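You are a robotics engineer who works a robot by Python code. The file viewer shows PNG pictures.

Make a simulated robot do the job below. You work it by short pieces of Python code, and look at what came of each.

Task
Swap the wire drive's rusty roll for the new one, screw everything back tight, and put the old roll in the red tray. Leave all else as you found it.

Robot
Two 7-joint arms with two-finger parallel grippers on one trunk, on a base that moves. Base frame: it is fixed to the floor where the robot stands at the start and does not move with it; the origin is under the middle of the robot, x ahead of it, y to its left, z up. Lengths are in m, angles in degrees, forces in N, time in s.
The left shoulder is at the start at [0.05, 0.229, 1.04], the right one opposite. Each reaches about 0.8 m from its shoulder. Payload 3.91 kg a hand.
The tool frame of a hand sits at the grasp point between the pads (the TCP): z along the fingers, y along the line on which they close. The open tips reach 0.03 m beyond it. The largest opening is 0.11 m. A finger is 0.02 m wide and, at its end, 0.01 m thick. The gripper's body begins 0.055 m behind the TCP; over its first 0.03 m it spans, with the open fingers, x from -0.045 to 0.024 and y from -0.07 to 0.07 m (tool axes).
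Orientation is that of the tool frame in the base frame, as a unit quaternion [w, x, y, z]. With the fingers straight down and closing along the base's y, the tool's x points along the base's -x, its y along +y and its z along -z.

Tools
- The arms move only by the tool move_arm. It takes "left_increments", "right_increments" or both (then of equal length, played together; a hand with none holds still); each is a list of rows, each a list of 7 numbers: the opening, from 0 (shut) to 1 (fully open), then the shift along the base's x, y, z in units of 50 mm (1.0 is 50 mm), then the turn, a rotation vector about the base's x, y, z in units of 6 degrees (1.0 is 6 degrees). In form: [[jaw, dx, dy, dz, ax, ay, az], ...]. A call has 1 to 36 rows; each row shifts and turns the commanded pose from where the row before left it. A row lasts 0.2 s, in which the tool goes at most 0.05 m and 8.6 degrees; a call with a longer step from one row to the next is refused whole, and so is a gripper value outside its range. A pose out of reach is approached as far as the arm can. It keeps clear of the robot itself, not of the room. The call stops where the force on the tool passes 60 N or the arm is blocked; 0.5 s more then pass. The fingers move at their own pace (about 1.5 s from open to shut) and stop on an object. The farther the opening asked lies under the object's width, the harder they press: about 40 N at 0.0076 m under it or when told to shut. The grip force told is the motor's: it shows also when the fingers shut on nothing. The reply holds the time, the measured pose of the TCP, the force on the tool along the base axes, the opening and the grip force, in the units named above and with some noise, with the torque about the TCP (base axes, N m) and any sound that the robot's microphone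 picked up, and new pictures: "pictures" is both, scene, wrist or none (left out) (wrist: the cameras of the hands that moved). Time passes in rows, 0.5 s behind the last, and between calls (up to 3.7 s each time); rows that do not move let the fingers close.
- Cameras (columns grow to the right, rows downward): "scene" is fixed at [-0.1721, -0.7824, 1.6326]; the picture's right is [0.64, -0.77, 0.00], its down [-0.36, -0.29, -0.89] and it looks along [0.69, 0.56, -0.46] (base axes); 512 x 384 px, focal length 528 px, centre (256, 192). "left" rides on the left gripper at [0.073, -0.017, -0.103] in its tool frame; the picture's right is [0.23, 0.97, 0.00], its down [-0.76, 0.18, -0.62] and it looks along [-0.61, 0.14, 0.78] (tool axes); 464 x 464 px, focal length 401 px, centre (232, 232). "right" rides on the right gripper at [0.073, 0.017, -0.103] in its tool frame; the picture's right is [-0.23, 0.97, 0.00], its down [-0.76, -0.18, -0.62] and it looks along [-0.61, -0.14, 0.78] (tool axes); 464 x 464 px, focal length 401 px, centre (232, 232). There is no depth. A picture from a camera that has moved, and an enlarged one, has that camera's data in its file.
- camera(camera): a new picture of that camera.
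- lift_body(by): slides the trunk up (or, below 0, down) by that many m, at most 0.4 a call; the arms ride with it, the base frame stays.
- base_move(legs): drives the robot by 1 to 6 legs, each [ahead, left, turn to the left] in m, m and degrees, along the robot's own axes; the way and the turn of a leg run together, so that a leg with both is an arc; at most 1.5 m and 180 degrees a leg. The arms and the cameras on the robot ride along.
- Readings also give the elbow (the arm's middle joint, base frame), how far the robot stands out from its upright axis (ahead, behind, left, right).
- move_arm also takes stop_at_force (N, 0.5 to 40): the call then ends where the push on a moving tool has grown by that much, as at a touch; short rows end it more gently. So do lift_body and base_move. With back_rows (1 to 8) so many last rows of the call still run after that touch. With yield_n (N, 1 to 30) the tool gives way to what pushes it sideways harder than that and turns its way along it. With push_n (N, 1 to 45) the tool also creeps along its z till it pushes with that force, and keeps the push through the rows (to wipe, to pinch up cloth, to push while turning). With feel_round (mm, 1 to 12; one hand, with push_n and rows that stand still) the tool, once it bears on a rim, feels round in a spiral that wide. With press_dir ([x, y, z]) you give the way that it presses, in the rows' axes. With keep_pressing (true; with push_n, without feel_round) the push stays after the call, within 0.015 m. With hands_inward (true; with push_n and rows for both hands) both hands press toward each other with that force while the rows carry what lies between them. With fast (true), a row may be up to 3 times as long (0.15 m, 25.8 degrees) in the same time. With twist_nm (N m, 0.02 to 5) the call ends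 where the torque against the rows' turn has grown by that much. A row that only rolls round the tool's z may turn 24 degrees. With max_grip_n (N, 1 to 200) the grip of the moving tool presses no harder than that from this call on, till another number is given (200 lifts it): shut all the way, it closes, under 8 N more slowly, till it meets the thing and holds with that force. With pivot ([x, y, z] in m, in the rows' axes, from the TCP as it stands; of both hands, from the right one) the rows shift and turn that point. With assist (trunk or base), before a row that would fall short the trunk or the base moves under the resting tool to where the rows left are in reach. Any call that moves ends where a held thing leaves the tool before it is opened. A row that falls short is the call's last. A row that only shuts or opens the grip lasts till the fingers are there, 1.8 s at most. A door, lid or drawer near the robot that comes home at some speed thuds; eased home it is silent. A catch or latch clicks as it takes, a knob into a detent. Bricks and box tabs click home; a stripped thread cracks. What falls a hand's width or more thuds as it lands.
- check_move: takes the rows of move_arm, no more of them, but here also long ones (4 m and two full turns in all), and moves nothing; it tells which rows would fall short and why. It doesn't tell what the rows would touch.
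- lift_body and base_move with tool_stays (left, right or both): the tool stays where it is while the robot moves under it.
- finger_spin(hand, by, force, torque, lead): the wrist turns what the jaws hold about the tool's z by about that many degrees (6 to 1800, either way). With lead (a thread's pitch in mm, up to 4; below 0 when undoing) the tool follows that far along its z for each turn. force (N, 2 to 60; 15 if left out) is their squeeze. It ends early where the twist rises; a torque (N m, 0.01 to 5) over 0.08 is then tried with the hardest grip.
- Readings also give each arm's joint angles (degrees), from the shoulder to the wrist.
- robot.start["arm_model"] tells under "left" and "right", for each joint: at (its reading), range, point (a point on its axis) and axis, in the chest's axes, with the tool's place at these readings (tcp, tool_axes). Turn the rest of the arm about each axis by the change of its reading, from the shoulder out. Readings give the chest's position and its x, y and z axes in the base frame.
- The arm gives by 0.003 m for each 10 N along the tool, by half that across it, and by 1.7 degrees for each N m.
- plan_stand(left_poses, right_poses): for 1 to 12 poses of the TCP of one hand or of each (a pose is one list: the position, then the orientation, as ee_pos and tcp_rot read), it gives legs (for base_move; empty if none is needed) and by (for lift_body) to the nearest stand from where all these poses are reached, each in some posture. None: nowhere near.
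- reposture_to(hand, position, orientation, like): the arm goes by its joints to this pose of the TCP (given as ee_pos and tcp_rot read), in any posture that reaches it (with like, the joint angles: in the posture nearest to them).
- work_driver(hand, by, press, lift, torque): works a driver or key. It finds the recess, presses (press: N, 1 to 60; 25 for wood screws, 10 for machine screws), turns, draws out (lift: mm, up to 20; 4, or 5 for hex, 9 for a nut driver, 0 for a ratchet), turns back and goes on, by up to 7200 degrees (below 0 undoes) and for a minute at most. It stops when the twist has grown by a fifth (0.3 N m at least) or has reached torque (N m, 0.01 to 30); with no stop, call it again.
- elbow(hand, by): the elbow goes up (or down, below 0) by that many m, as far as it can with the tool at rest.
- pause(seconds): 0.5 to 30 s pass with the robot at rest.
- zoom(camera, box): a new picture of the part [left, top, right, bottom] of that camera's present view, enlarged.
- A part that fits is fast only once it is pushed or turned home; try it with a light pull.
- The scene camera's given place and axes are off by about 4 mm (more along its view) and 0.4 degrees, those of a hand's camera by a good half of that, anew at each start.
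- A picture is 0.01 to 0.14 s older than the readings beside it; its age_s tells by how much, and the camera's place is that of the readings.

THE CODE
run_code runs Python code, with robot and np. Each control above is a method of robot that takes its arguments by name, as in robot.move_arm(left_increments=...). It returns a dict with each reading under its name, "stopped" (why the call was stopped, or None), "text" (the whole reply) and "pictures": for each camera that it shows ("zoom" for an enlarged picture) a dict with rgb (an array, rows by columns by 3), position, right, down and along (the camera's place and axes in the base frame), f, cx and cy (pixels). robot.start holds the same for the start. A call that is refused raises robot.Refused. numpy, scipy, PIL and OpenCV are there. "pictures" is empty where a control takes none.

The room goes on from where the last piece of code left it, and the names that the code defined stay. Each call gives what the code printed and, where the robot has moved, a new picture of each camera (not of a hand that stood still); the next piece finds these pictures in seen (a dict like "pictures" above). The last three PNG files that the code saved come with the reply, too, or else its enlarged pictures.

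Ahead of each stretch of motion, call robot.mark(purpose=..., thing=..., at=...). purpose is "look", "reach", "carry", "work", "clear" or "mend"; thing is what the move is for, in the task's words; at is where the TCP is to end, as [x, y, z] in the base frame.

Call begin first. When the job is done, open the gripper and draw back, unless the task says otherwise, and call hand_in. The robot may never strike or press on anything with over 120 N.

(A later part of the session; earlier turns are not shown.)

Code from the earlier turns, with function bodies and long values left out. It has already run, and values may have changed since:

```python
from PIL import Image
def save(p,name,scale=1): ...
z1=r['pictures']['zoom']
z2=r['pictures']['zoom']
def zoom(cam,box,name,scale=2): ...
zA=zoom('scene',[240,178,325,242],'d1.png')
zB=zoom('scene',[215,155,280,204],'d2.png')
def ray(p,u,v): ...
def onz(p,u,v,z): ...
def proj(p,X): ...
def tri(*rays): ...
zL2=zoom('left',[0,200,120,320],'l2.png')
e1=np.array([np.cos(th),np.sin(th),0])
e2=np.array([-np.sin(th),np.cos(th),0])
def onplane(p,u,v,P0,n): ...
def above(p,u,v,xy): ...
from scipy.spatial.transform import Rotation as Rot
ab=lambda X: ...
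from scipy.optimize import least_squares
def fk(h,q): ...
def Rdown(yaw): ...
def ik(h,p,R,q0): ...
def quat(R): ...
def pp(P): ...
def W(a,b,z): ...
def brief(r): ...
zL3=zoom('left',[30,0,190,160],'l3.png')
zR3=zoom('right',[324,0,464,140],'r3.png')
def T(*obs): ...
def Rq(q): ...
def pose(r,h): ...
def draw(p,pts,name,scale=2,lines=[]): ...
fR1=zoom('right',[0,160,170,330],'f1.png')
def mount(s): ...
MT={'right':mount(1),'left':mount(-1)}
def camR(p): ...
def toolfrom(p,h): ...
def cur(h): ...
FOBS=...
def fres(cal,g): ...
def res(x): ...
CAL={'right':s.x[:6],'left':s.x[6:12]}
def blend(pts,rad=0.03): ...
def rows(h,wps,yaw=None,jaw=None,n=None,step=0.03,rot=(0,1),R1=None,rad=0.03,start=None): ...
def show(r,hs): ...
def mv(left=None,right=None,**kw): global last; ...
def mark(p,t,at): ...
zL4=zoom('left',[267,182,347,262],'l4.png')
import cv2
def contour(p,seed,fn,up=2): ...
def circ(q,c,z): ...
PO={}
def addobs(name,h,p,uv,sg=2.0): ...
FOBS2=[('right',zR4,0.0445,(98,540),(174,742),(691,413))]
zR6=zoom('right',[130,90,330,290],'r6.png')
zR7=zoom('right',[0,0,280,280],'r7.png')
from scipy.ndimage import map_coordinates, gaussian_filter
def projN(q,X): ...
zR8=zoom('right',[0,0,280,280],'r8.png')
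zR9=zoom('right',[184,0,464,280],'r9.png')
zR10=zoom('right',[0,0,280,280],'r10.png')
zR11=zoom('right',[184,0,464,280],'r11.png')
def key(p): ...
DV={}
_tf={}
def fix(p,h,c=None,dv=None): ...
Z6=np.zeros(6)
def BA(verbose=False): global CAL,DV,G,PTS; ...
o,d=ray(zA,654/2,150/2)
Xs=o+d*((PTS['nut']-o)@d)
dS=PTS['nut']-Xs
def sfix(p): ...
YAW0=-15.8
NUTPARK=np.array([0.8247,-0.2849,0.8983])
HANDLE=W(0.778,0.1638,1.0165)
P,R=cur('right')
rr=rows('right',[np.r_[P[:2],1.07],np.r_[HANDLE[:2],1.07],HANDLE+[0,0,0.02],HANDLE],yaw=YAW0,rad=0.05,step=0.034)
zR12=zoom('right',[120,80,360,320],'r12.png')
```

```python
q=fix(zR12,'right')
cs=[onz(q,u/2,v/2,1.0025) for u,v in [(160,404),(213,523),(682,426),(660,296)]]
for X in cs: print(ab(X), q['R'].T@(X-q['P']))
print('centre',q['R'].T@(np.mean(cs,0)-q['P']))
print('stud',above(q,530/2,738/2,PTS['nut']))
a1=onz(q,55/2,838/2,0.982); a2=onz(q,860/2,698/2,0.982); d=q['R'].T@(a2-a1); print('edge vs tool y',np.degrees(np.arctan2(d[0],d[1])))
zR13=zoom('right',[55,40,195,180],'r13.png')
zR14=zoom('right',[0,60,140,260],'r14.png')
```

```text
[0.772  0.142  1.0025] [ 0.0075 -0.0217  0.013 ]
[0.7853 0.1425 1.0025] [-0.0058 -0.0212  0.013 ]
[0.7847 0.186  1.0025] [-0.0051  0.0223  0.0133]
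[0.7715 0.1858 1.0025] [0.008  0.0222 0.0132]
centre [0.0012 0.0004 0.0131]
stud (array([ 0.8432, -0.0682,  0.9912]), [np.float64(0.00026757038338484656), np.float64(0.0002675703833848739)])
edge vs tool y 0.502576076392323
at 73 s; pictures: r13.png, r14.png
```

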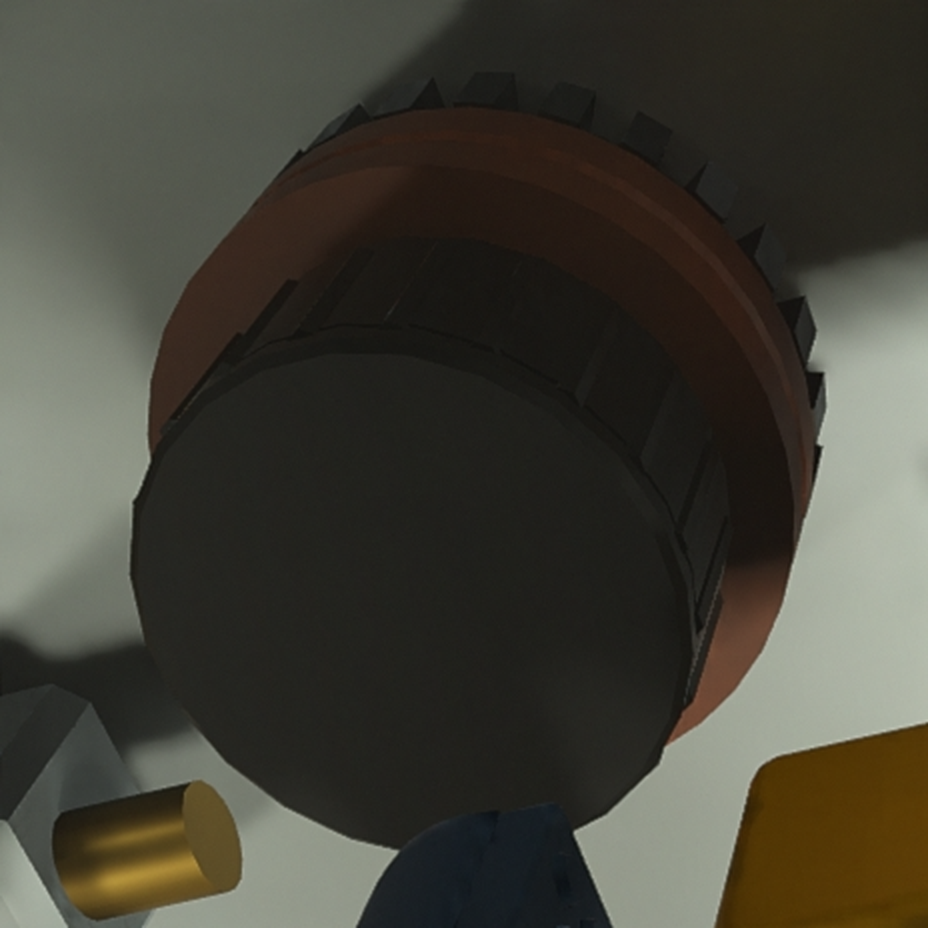

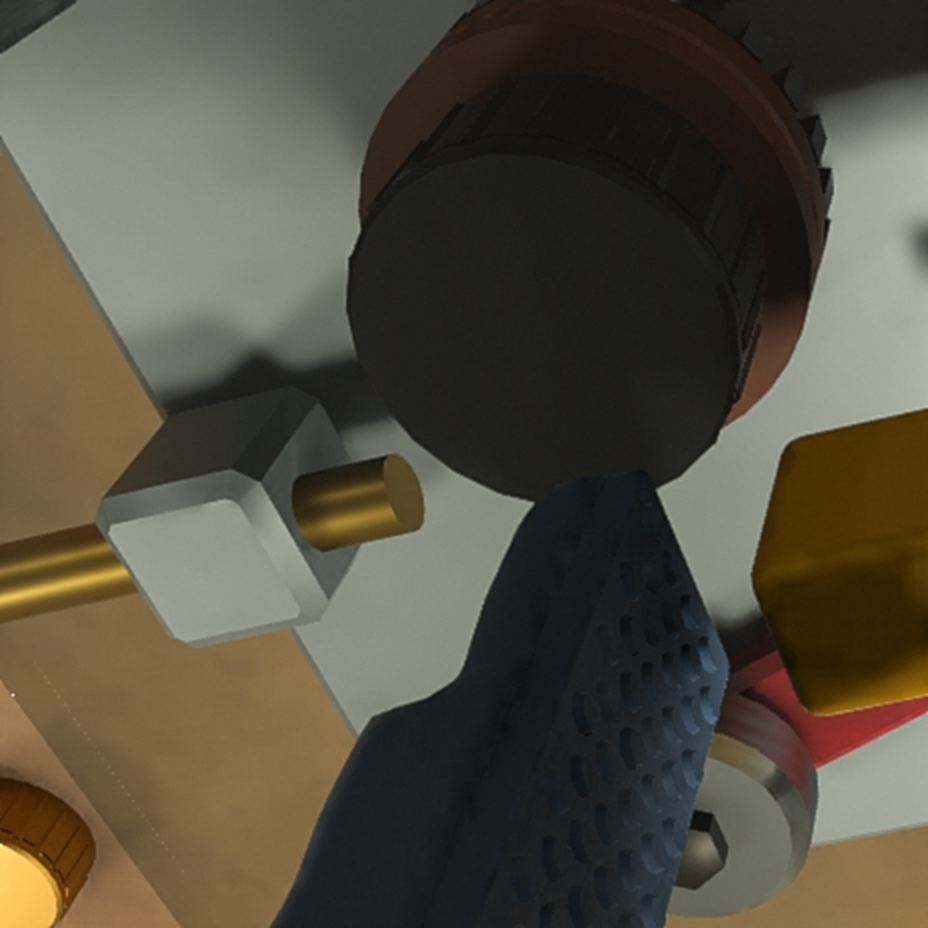

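```python
d=(-0.001*e1+0.0003*e2)/0.05
mark('reach','cover handle',HANDLE)
r=mv(right=[[0,d[0],d[1],0,0,0,0.4/6]]+[[0,0,0,0,0,0,0]]*3,max_grip_n=35)
COV_REF=robot.camera(camera='right')['pictures']['right']; COV_POSE=cur('right'); COV_READ=r['right_ee_pos']
zC0=zoom('right',[120,80,360,320],'c0.png'); zC0s=zoom('right',[215,215,295,295],'c0s.png')
zC0p=zoom('scene',[265,205,305,235],'c0p.png')
```

```text
stopped: None t 74.0
  > right joints allow a turn about the tool's z of: [310.0, -70.0]
right P [ 0.7924 -0.0551  1.0163] ab [0.7775 0.1627 1.0163] rot [  0.38   0.01 -15.44] | read [0.7923, -0.0553, 1.0167] F [0.1, -0.8, 1.0] T [0.15, 0.03, 0.0] gap 0.0435 grip 31.0 q [98.6, 23.6, -87.6, 107.2, -80.6, 92.9, -96.9]
at 74 s; pictures: scene, right, c0.png, c0s.png, c0p.png
```

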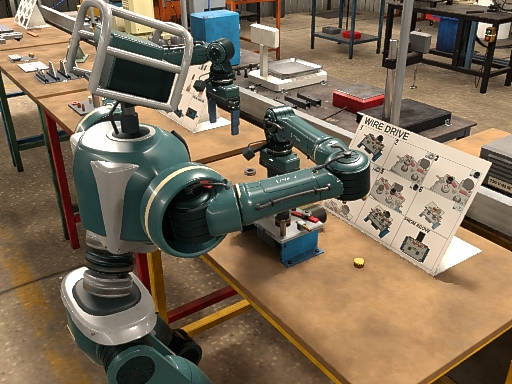

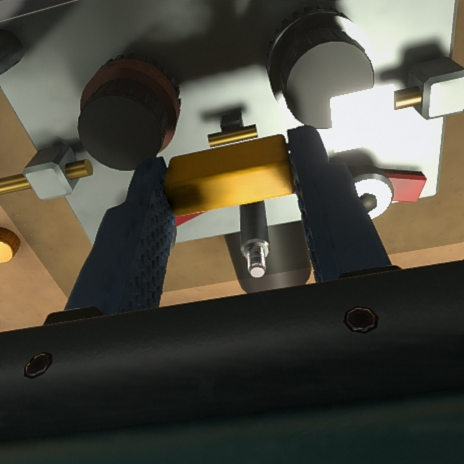

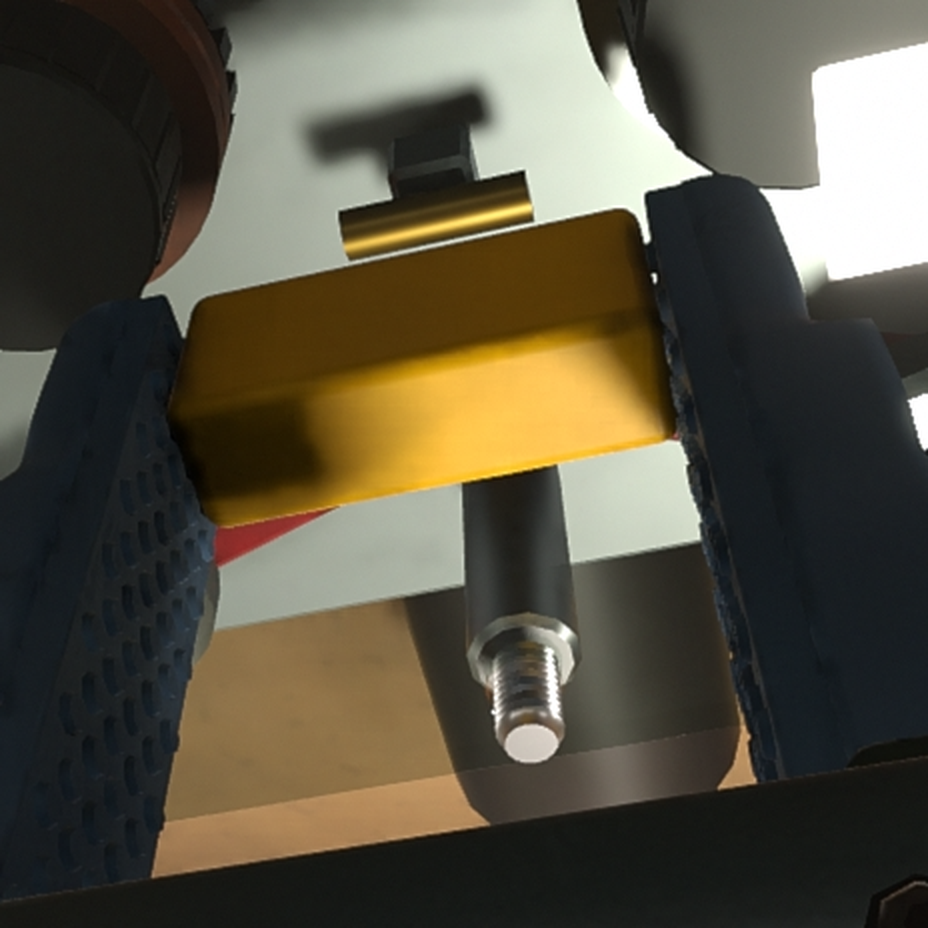

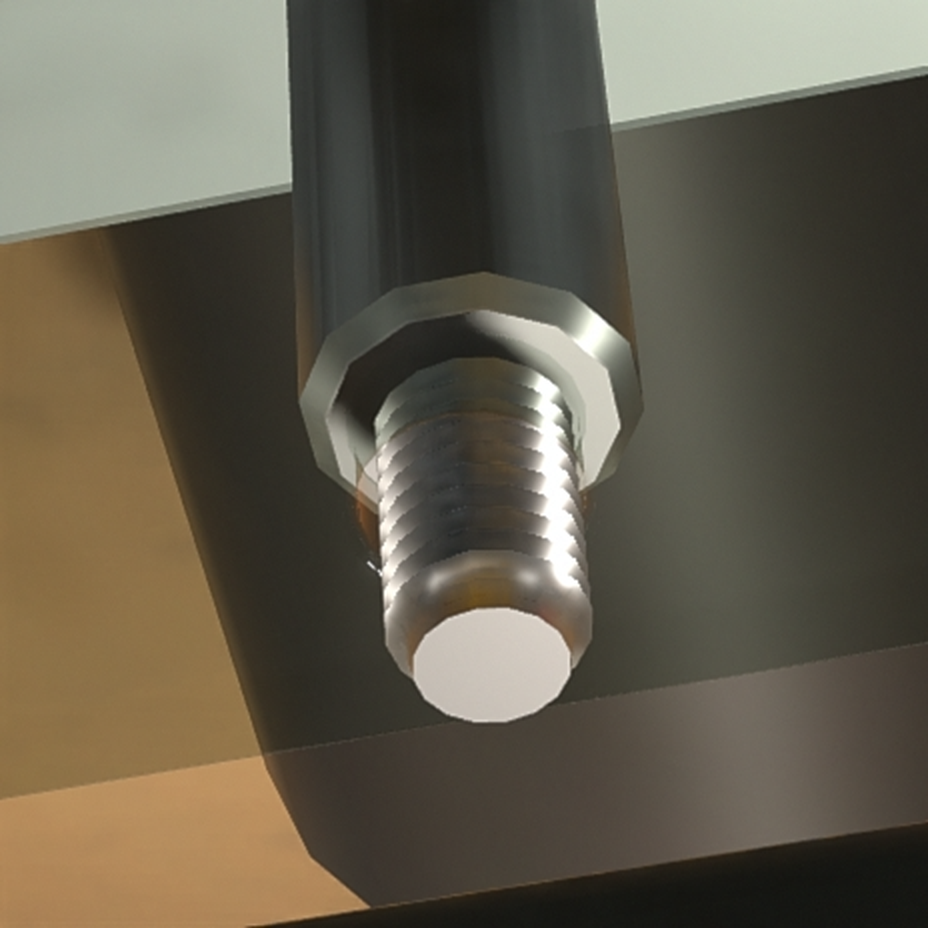

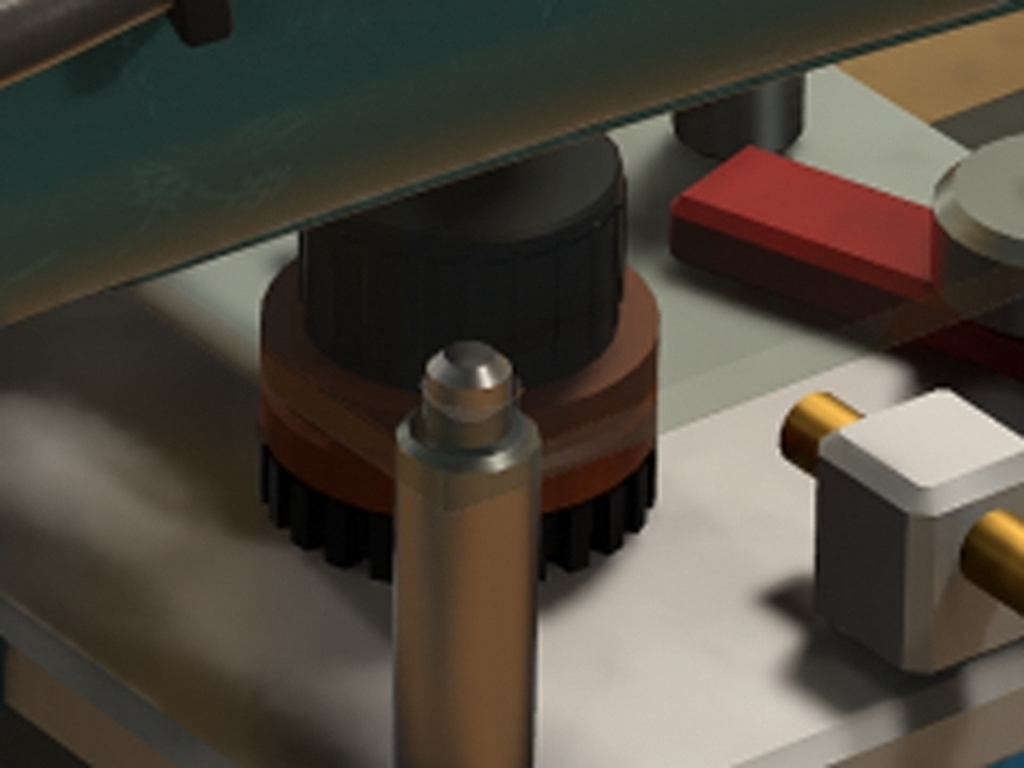

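```python
COVPARK=W(0.745,-0.10,0.905)
mark('carry','clear cover',np.r_[COVPARK[:2],0.899])
r=mv(right=[[0,0,0,0.004/0.05,0,0,0]]*5,stop_at_force=12)
COV_REF2=robot.camera(camera='right')['pictures']['right']; COV_POSE2=cur('right')
zC1=zoom('right',[120,80,360,320],'c1.png'); zC1s=zoom('right',[215,195,315,295],'c1s.png')
zC1p=zoom('scene',[265,205,305,235],'c1p.png')
```

```text
stopped: None t 75.5
  > right joints allow a turn about the tool's z of: [310.0, -70.0]
right P [ 0.791  -0.055   1.0366] ab [0.7761 0.1625 1.0366] rot [  0.28   0.01 -15.51] | read [0.791, -0.0553, 1.0365] F [-0.2, 0.6, -1.0] T [0.03, 0.0, -0.01] gap 0.0435 grip 31.5 q [100.5, 23.6, -85.8, 106.6, -78.3, 94.8, -97.0]
at 76 s; pictures: scene, right, c1.png, c1s.png, c1p.png
```

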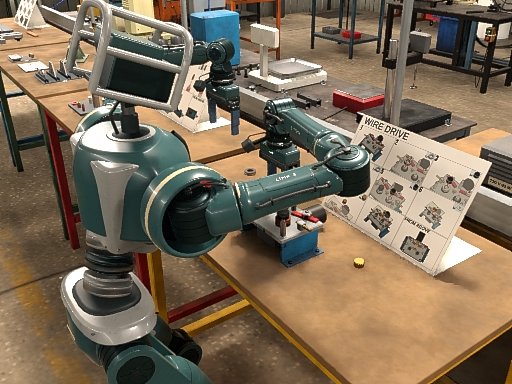

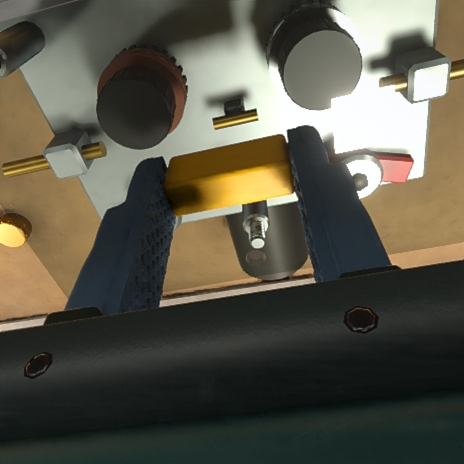

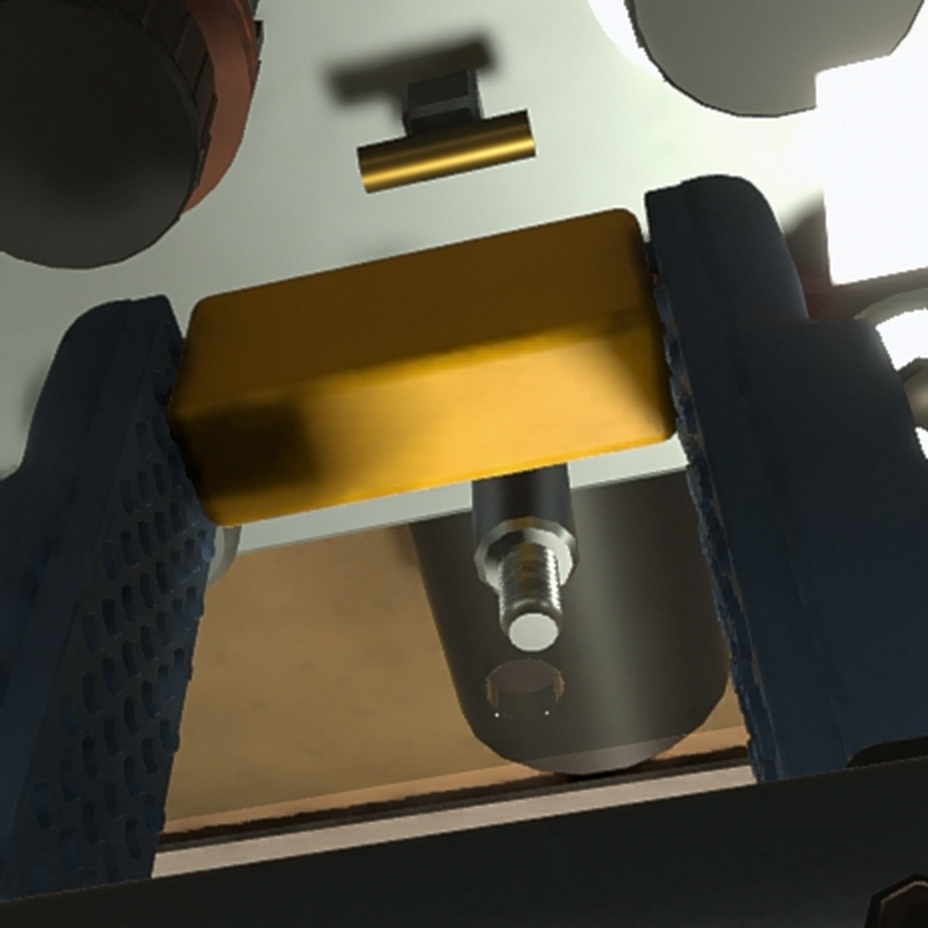

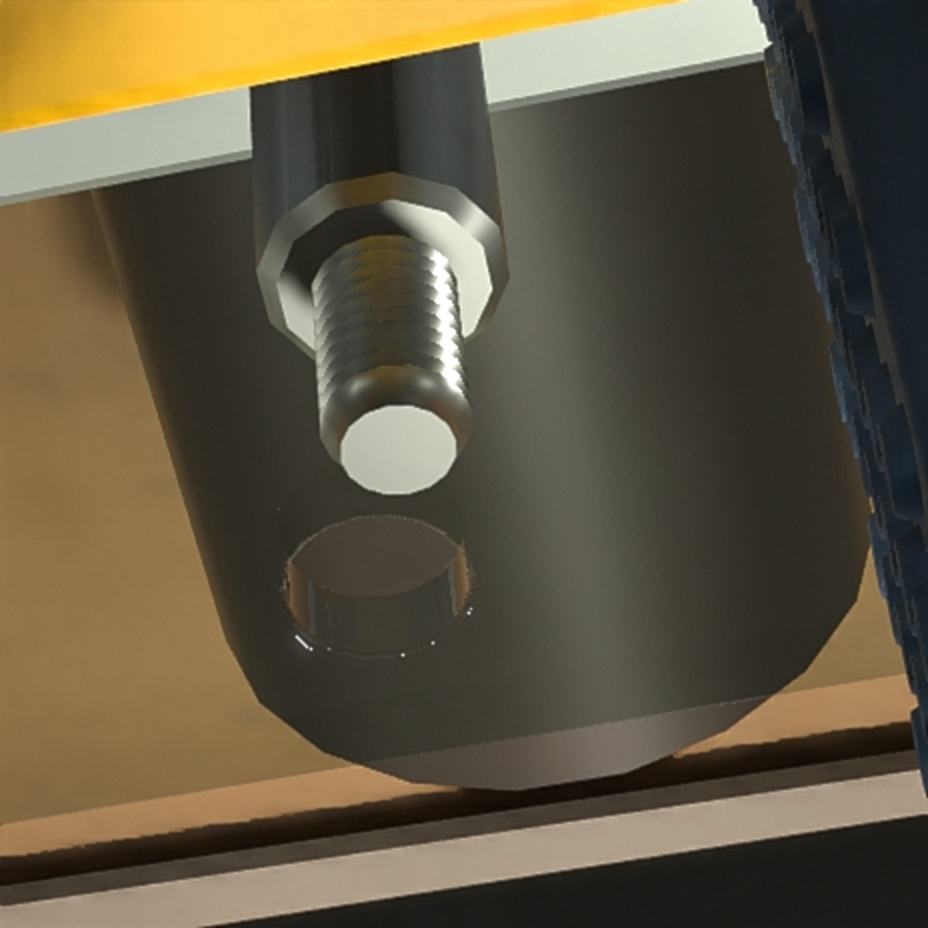

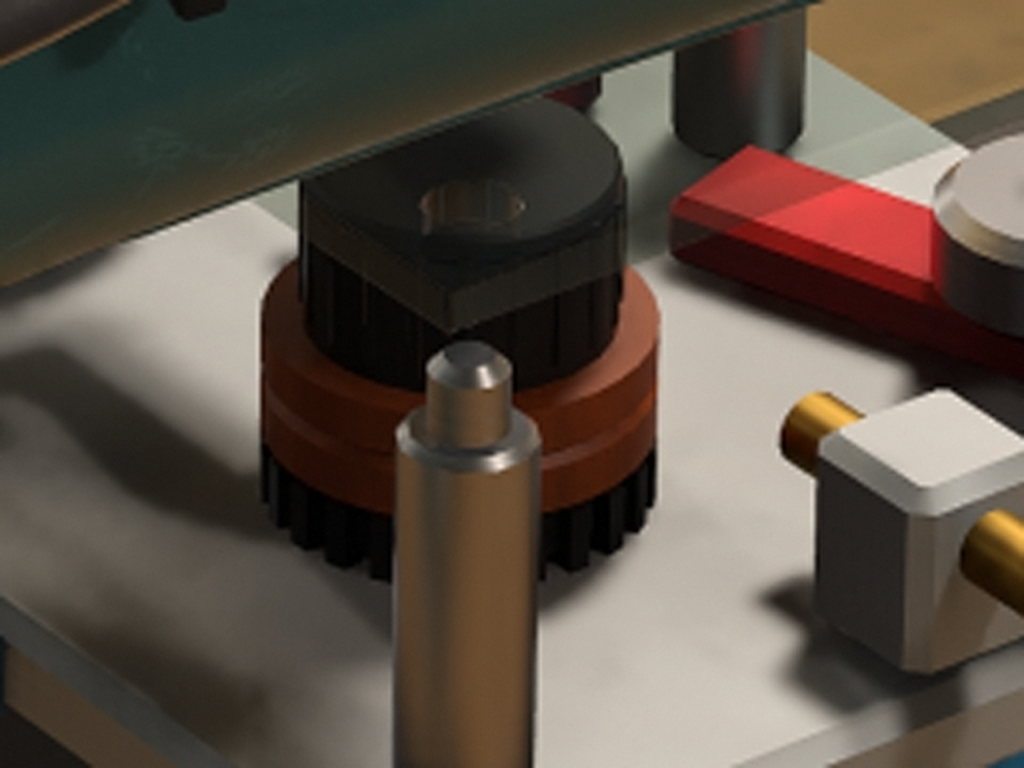

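```python
zR15=zoom('right',[70,25,210,165],'r15.png')
P,R=cur('right')
rr=rows('right',[P+[0,0,0.012]-0.02*e2,np.r_[COVPARK[:2],1.05],COVPARK],rad=0.03,step=0.032)
print(len(rr),robot.check_move(right_increments=rr)['text'])
r=mv(right=rr)
r=mv(right=[[0,0,0,-0.001/0.05,0,0,0]]*12,stop_at_force=3)
zC2=zoom('right',[120,80,360,320],'c2.png')
```

```text
18 every row is in reach
stopped: None t 79.5
  > right joints allow a turn about the tool's z of: [300.0, -40.0]
right P [ 0.6923 -0.2978  0.906 ] ab [ 0.7472 -0.0981  0.906 ] rot [  0.4   -0.13 -15.48] | read [0.6919, -0.2982, 0.9049] F [-0.2, 0.7, -1.9] T [0.02, 0.02, -0.02] gap 0.0435 grip 31.6 q [83.3, 73.1, -92.1, 123.7, -96.1, 83.8, -130.0]
stopped: stopped in row 8 (right hand): the force on the tool changed by as much as was asked; the commanded pose now lies on the row's line, as far along as the tool got t 81.6
  > right joints allow a turn about the tool's z of: [300.0, -40.0]
  > stopped in row 8 (right hand): the force on the tool changed by as much as was asked; the commanded pose now lies on the row's line, as far along as the tool got
right P [ 0.691  -0.2991  0.901 ] ab [ 0.7464 -0.0997  0.901 ] rot [  0.27   0.05 -15.42] | read [0.6901, -0.2993, 0.9006] F [-0.1, -0.1, -0.3] T [0.01, -0.02, -0.02] gap 0.0435 grip 31.5 q [82.7, 73.4, -92.4, 123.7, -96.8, 83.1, -130.1]
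at 82 s; pictures: scene, right, r15.png, c2.png
```

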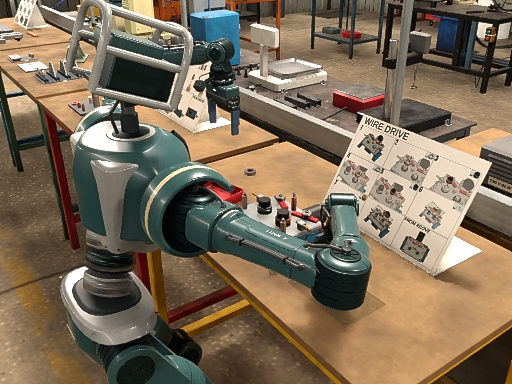

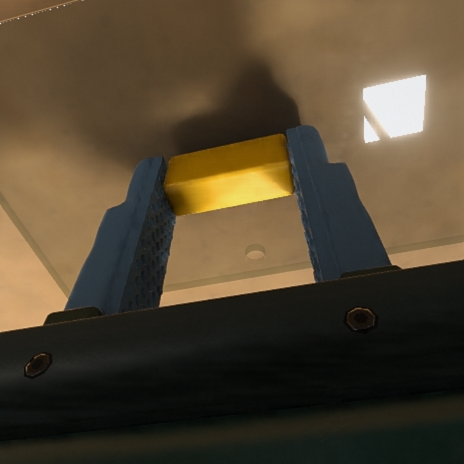

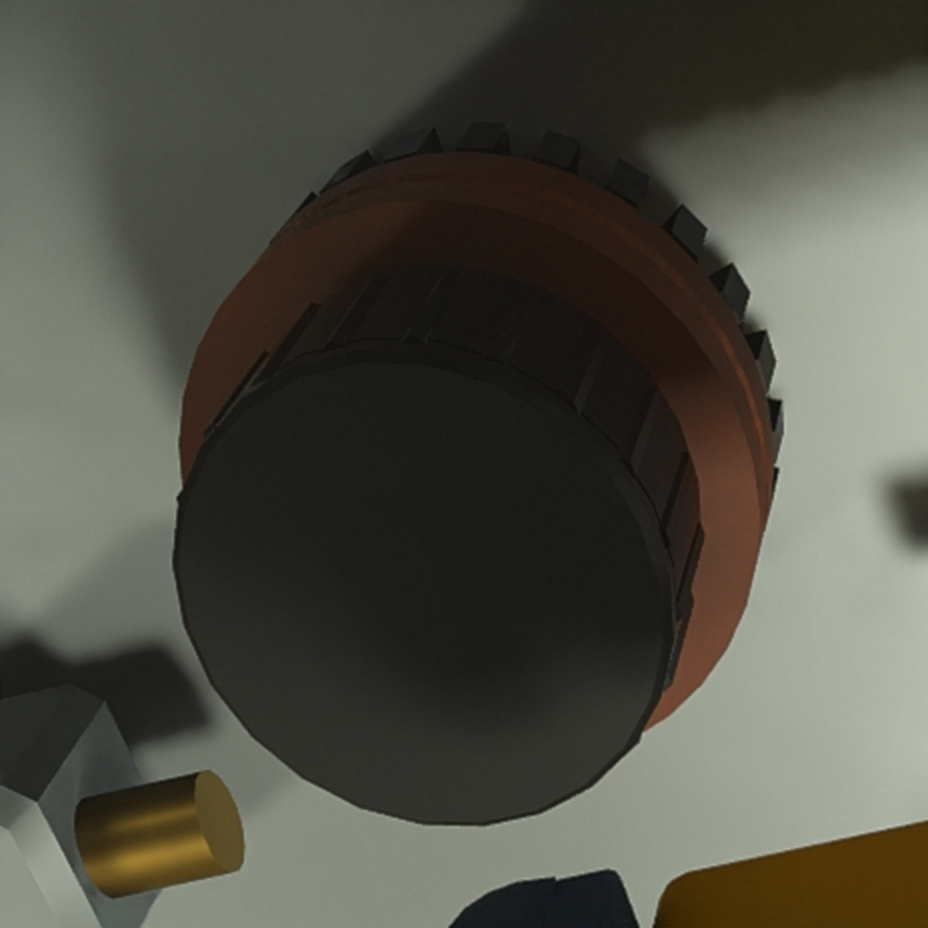

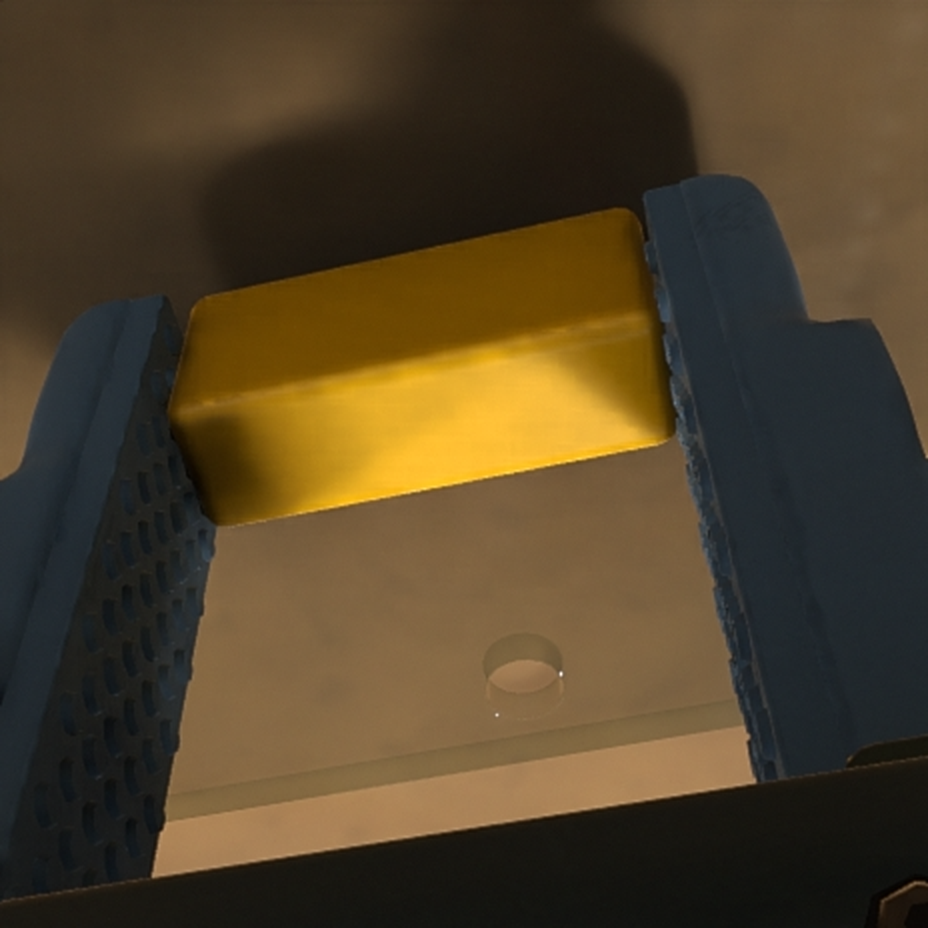

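```python
COVPARK=np.array([0.6906,-0.2992,0.9005]); COVPARK_R=cur('right')[1]
def sample(q,X):
    uv=projN(q,X.reshape(-1,3))-0.5; im=q['rgb'].astype(float)
    return np.stack([map_coordinates(im[...,k],[uv[:,1],uv[:,0]],order=1,cval=np.nan) for k in range(3)],-1).reshape(X.shape[:-1]+(3,))
def ortho(q,C,half=0.03,n=600,gain=1):
    g=np.linspace(half,-half,n); A,B=np.meshgrid(g,g,indexing='ij')
    X=np.array(C)+A[...,None]*e1+B[...,None]*e2
    return np.clip(np.nan_to_num(sample(q,X))*gain,0,255).astype(np.uint8)
def edgefit(q,C,r,w=0.0015,ang=(0,360),sign=0,it=2):
    C=np.array(C,float)
    for k in range(it):
        a=np.radians(np.linspace(*ang,120,endpoint=False)); rs=r+np.linspace(-w,w,61)
        D=np.cos(a)[:,None]*e1+np.sin(a)[:,None]*e2
        X=C+rs[None,:,None]*D[:,None,:]; I=np.log(sample(q,X)+8); g=gaussian_filter(I,(0,2,0),order=(0,1,0))
        g=np.linalg.norm(g,axis=2) if sign==0 else sign*g.sum(2)
        ok=~np.isnan(g).any(1); j=np.nan_to_num(g).argmax(1); ok&=(j>0)&(j<60)
        E=(C+rs[j][:,None]*D)[ok][:,:2]
        s=least_squares(lambda x:(np.linalg.norm(E-x[:2],axis=1)-x[2])*1000,np.r_[C[:2],r],loss='cauchy',f_scale=0.12)
        C[:2]=s.x[:2]; r=s.x[2]; w*=0.6
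    return C,r,proj(q,C)*2,np.median(abs(s.fun)),ok.sum()
ims=[]
for h,p in [('right',zR15),('right',zR13),('left',zL3),('right',zR3)]:
    q=fix(p,h); out=edgefit(q,W(0.761,0.124,0.975),0.0157); print(out, ab(out[0])); o=ortho(q,out[0],0.025,450,2.5)
    cv2.circle(o,(225,225),int(out[1]/0.025*225),(0,255,0),1); ims.append(o)
Image.fromarray(np.vstack([np.hstack(ims[:2]),np.hstack(ims[2:])])).save('o.png')
```

```text
(array([ 0.7658, -0.087 ,  0.975 ]), np.float64(0.016096038894375823), array([428.2761, 596.7483]), np.float64(0.11739824040368253), np.int64(120)) [0.7605 0.1248 0.975 ]
(array([ 0.7665, -0.0876,  0.975 ]), np.float64(0.01609690099613101), array([416.5813, 608.0796]), np.float64(0.1575874062477861), np.int64(120)) [0.7614 0.1244 0.975 ]
(array([ 0.7665, -0.0882,  0.975 ]), np.float64(0.015878985260778772), array([217.5748,  66.257 ]), np.float64(0.09187980977544419), np.int64(81)) [0.7616 0.1238 0.975 ]
(array([ 0.7669, -0.0889,  0.975 ]), np.float64(0.015409199422805307), array([417.5065,  52.471 ]), np.float64(0.06688733249028168), np.int64(72)) [0.7621 0.1232 0.975 ]
at 82 s; pictures: o.png
```

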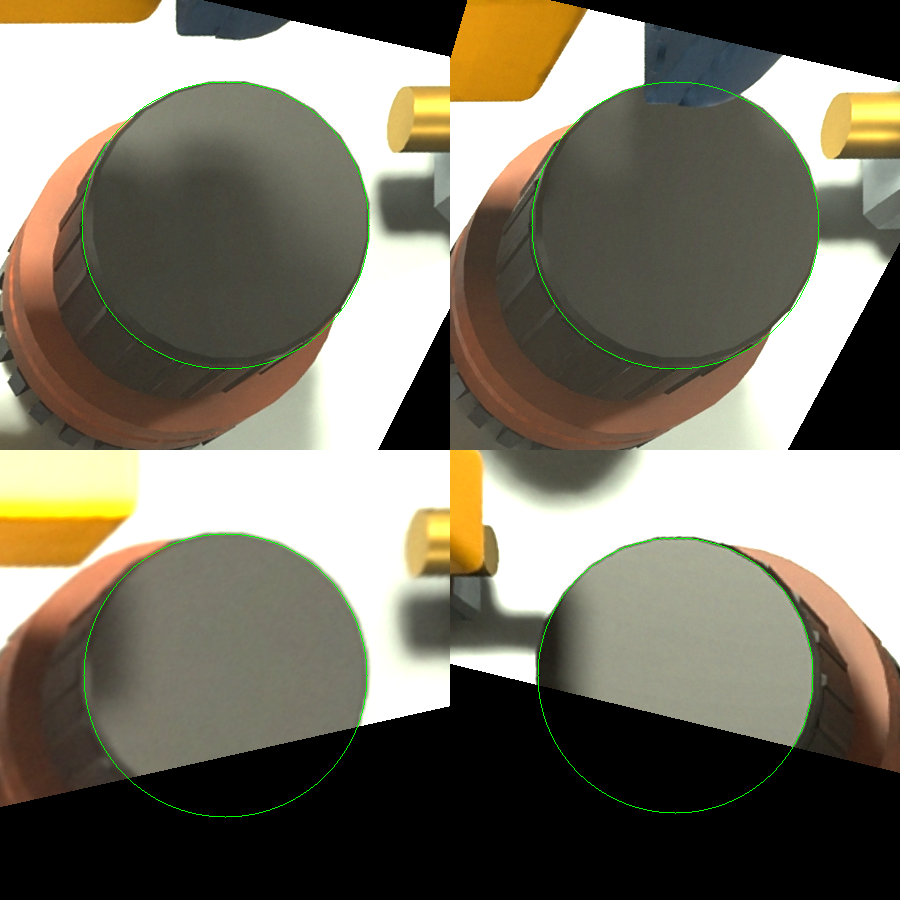

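```python
CAP=W(0.7618,0.1238,0.9925)
mark('clear','clear cover',COVPARK+[0,0,0.05])
r=mv(right=[[0.056/0.11,0,0,0,0,0,0]])
zC3=zoom('right',[120,80,360,320],'c3.png')
P,R=cur('right'); P=COVPARK
rr=rows('right',[np.r_[P[:2],1.05],np.r_[CAP[:2],1.05],CAP+[0,0,0.018],CAP],yaw=YAW0,rad=0.04,step=0.034,start=(P,R))
for x in rr[5:]: x[0]=0.046/0.11
print(len(rr),robot.check_move(right_increments=rr)['text'])
mark('reach','black cap nut of the rusty roll',CAP)
r=mv(right=rr)
zK0=zoom('right',[150,80,310,240],'k0.png')
q=fix(zK0,'right'); out=edgefit(q,W(0.7618,0.1238,0.9755),0.0155); print(out,q['R'].T@(out[0]-q['P']))
```

```text
stopped: None t 82.1
  > right joints allow a turn about the tool's z of: [300.0, -40.0]
right P [ 0.6886 -0.2999  0.9003] ab [ 0.7442 -0.1011  0.9003] rot [  0.35   0.01 -15.47] | read [0.6898, -0.3005, 0.9015] F [0.8, -0.2, 0.1] T [-0.03, -0.01, 0.03] gap 0.0564 grip 0.0 q [82.6, 73.6, -92.4, 123.8, -96.8, 83.1, -130.2]
17 every row is in reach
stopped: None t 85.9
  > right joints allow a turn about the tool's z of: [270.0, -70.0]
right P [ 0.7661 -0.0902  0.9927] ab [0.7617 0.1218 0.9927] rot [  0.01  -0.07 -15.54] | read [0.7671, -0.0908, 0.9936] F [0.0, -0.3, 0.5] T [-0.02, 0.0, -0.02] gap 0.0456 grip 0.1 q [94.5, 31.6, -87.2, 115.3, -84.3, 93.1, -96.8]
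(array([ 0.7648, -0.0887,  0.9755]), np.float64(0.015338012882204632), array([471.135, 576.336]), np.float64(0.06514879151167143), np.int64(120)) [0.0017 0.0011 0.0172]
at 86 s; pictures: scene, right, c3.png, k0.png
```

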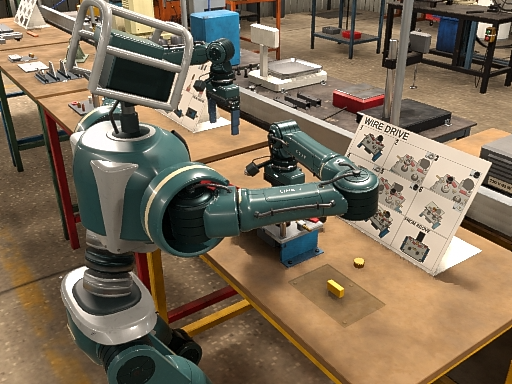

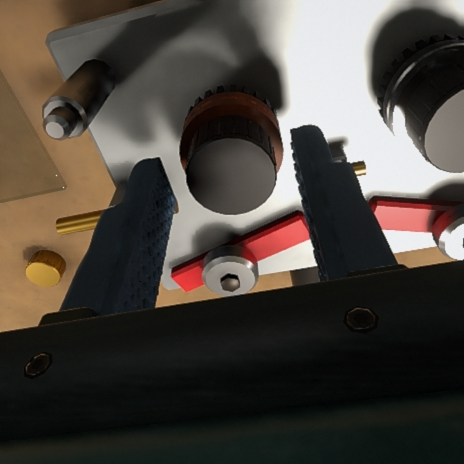

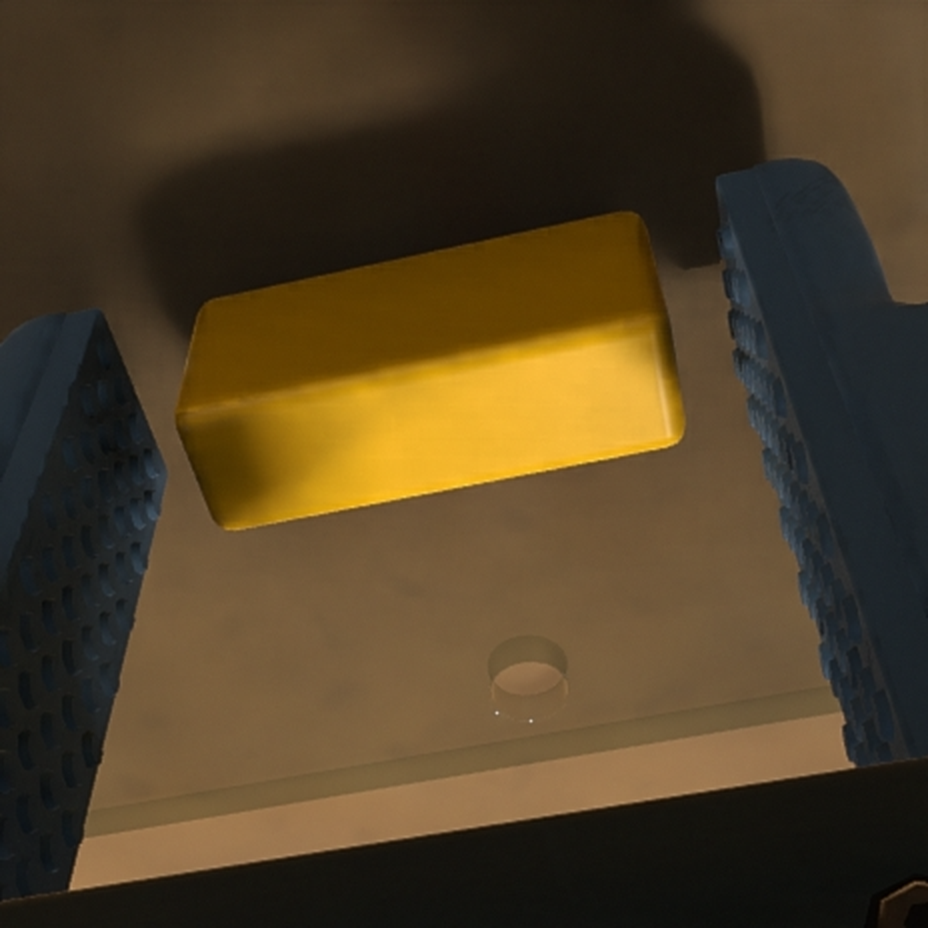

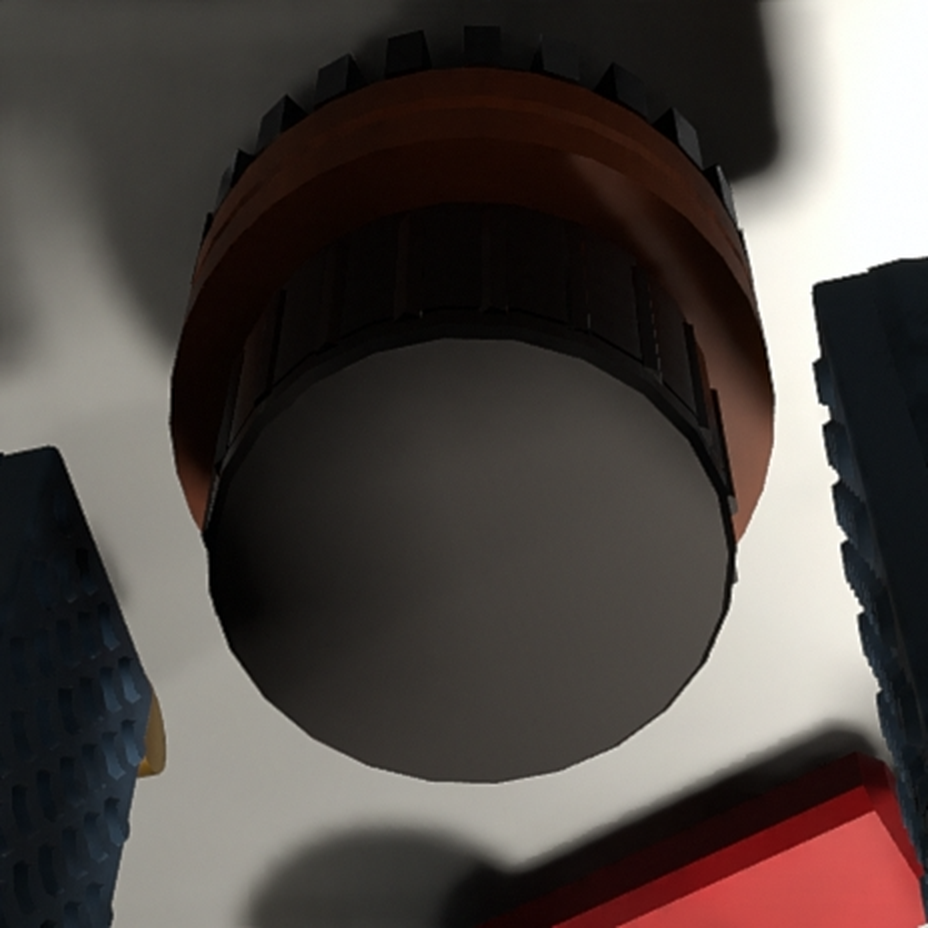

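```python
zK0p=zoom('right',[20,40,140,160],'k0p.png')
d=(-0.0013*e1+0.0009*e2)/0.05
mark('work','black cap nut of the rusty roll',CAP)
r=mv(right=[[0,d[0],d[1],-0.0005/0.05,0,0,0]]+[[0,0,0,0,0,0,0]]*2,max_grip_n=200)
zK1=zoom('right',[150,80,310,240],'k1.png')
q=fix(zK1,'right'); out=edgefit(q,W(0.7618,0.1238,0.9755),0.0155); print(out,q['R'].T@(out[0]-q['P']))
```

```text
stopped: None t 86.6
  > right joints allow a turn about the tool's z of: [270.0, -70.0]
right P [ 0.7651 -0.0886  0.9925] ab [0.7603 0.1231 0.9925] rot [ -0.06  -0.03 -15.46] | read [0.7668, -0.0889, 0.9915] F [-0.3, -0.8, -0.1] T [-0.08, -0.01, -0.02] gap 0.0296 grip 39.6 q [94.5, 31.4, -87.2, 115.6, -84.5, 93.0, -96.4]
(array([ 0.7653, -0.0884,  0.9755]), np.float64(0.015346306824636396), array([464.1989, 607.1823]), np.float64(0.08382146993936909), np.int64(120)) [-0.0002  0.0002  0.017 ]
at 87 s; pictures: scene, right, k0p.png, k1.png
```

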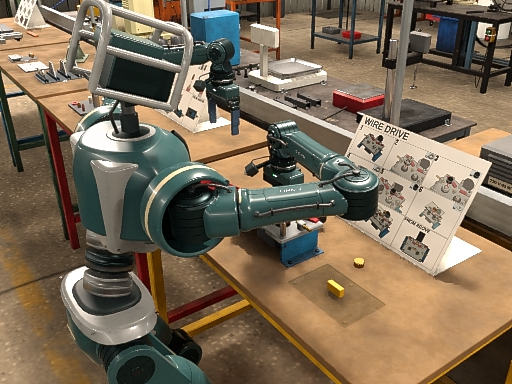

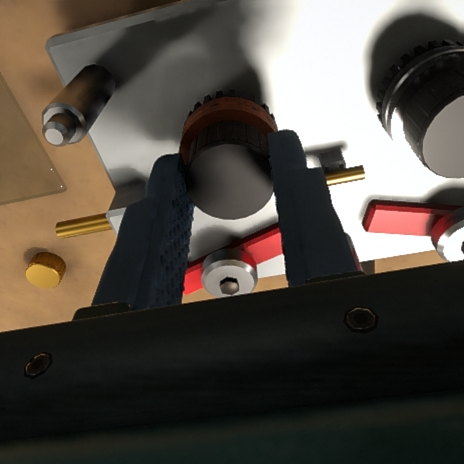

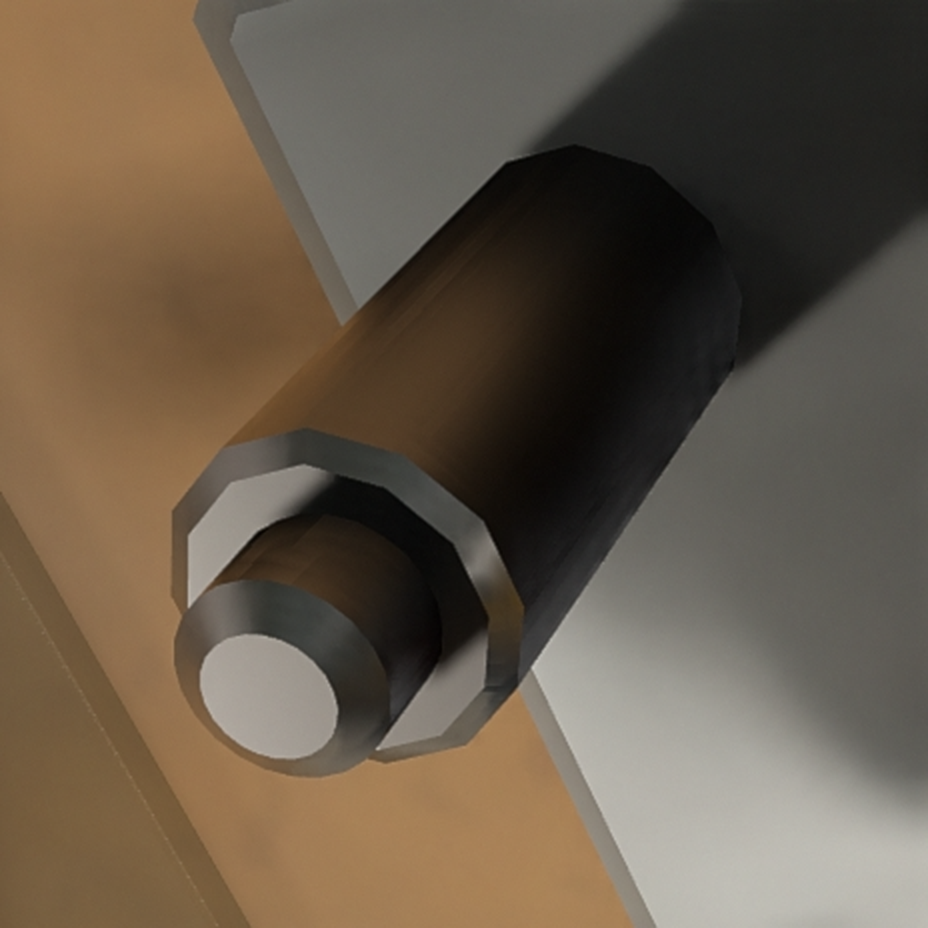

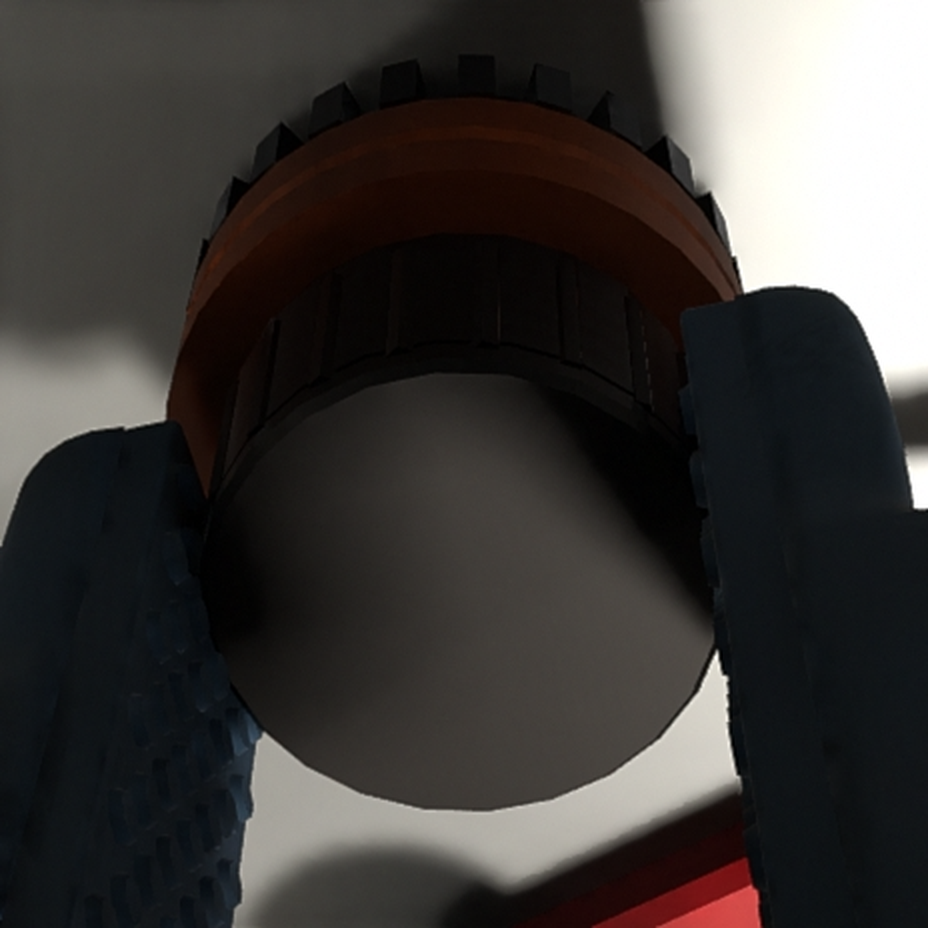

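```python
r=mv(right=[[0,0,0,0,0,0,0.4]]*2)
zK2=robot.zoom(camera='right',box=[150,80,310,240])['pictures']['zoom']
r=robot.finger_spin(hand='right',by=-1800,force=20,torque=0.5,lead=-1.0); last=r; show(r,['right'])
zK3=zoom('right',[150,80,310,240],'k3.png')
```

```text
stopped: None t 87.3
  > right joints allow a turn about the tool's z of: [270.0, -70.0]
right P [ 0.766  -0.0875  0.9927] ab [0.7609 0.1244 0.9927] rot [ -0.13  -0.06 -11.04] | read [0.7667, -0.089, 0.9916] F [-3.5, -2.3, 0.1] T [0.09, -0.02, -0.1] gap 0.03 grip 40.1 q [94.3, 31.4, -87.1, 115.5, -84.5, 93.2, -100.8]
stopped: it has come off its thread and is still held t 131.6
  > fingers rolled: -1130.0
  > strokes: 7
  > stopped: it has come off its thread and is still held
right P [ 0.7663 -0.0891  1.0003] ab [0.7616 0.1229 1.0003] rot [-0.16 -0.33 40.02] | read [0.7666, -0.0893, 0.998] F [-0.3, 0.4, -0.4] T [0.0, -0.01, -0.01] gap 0.0305 grip 18.3 q [90.2, 30.9, -80.3, 115.3, -85.9, 98.7, -151.6]
at 132 s; pictures: scene, right, k3.png
```

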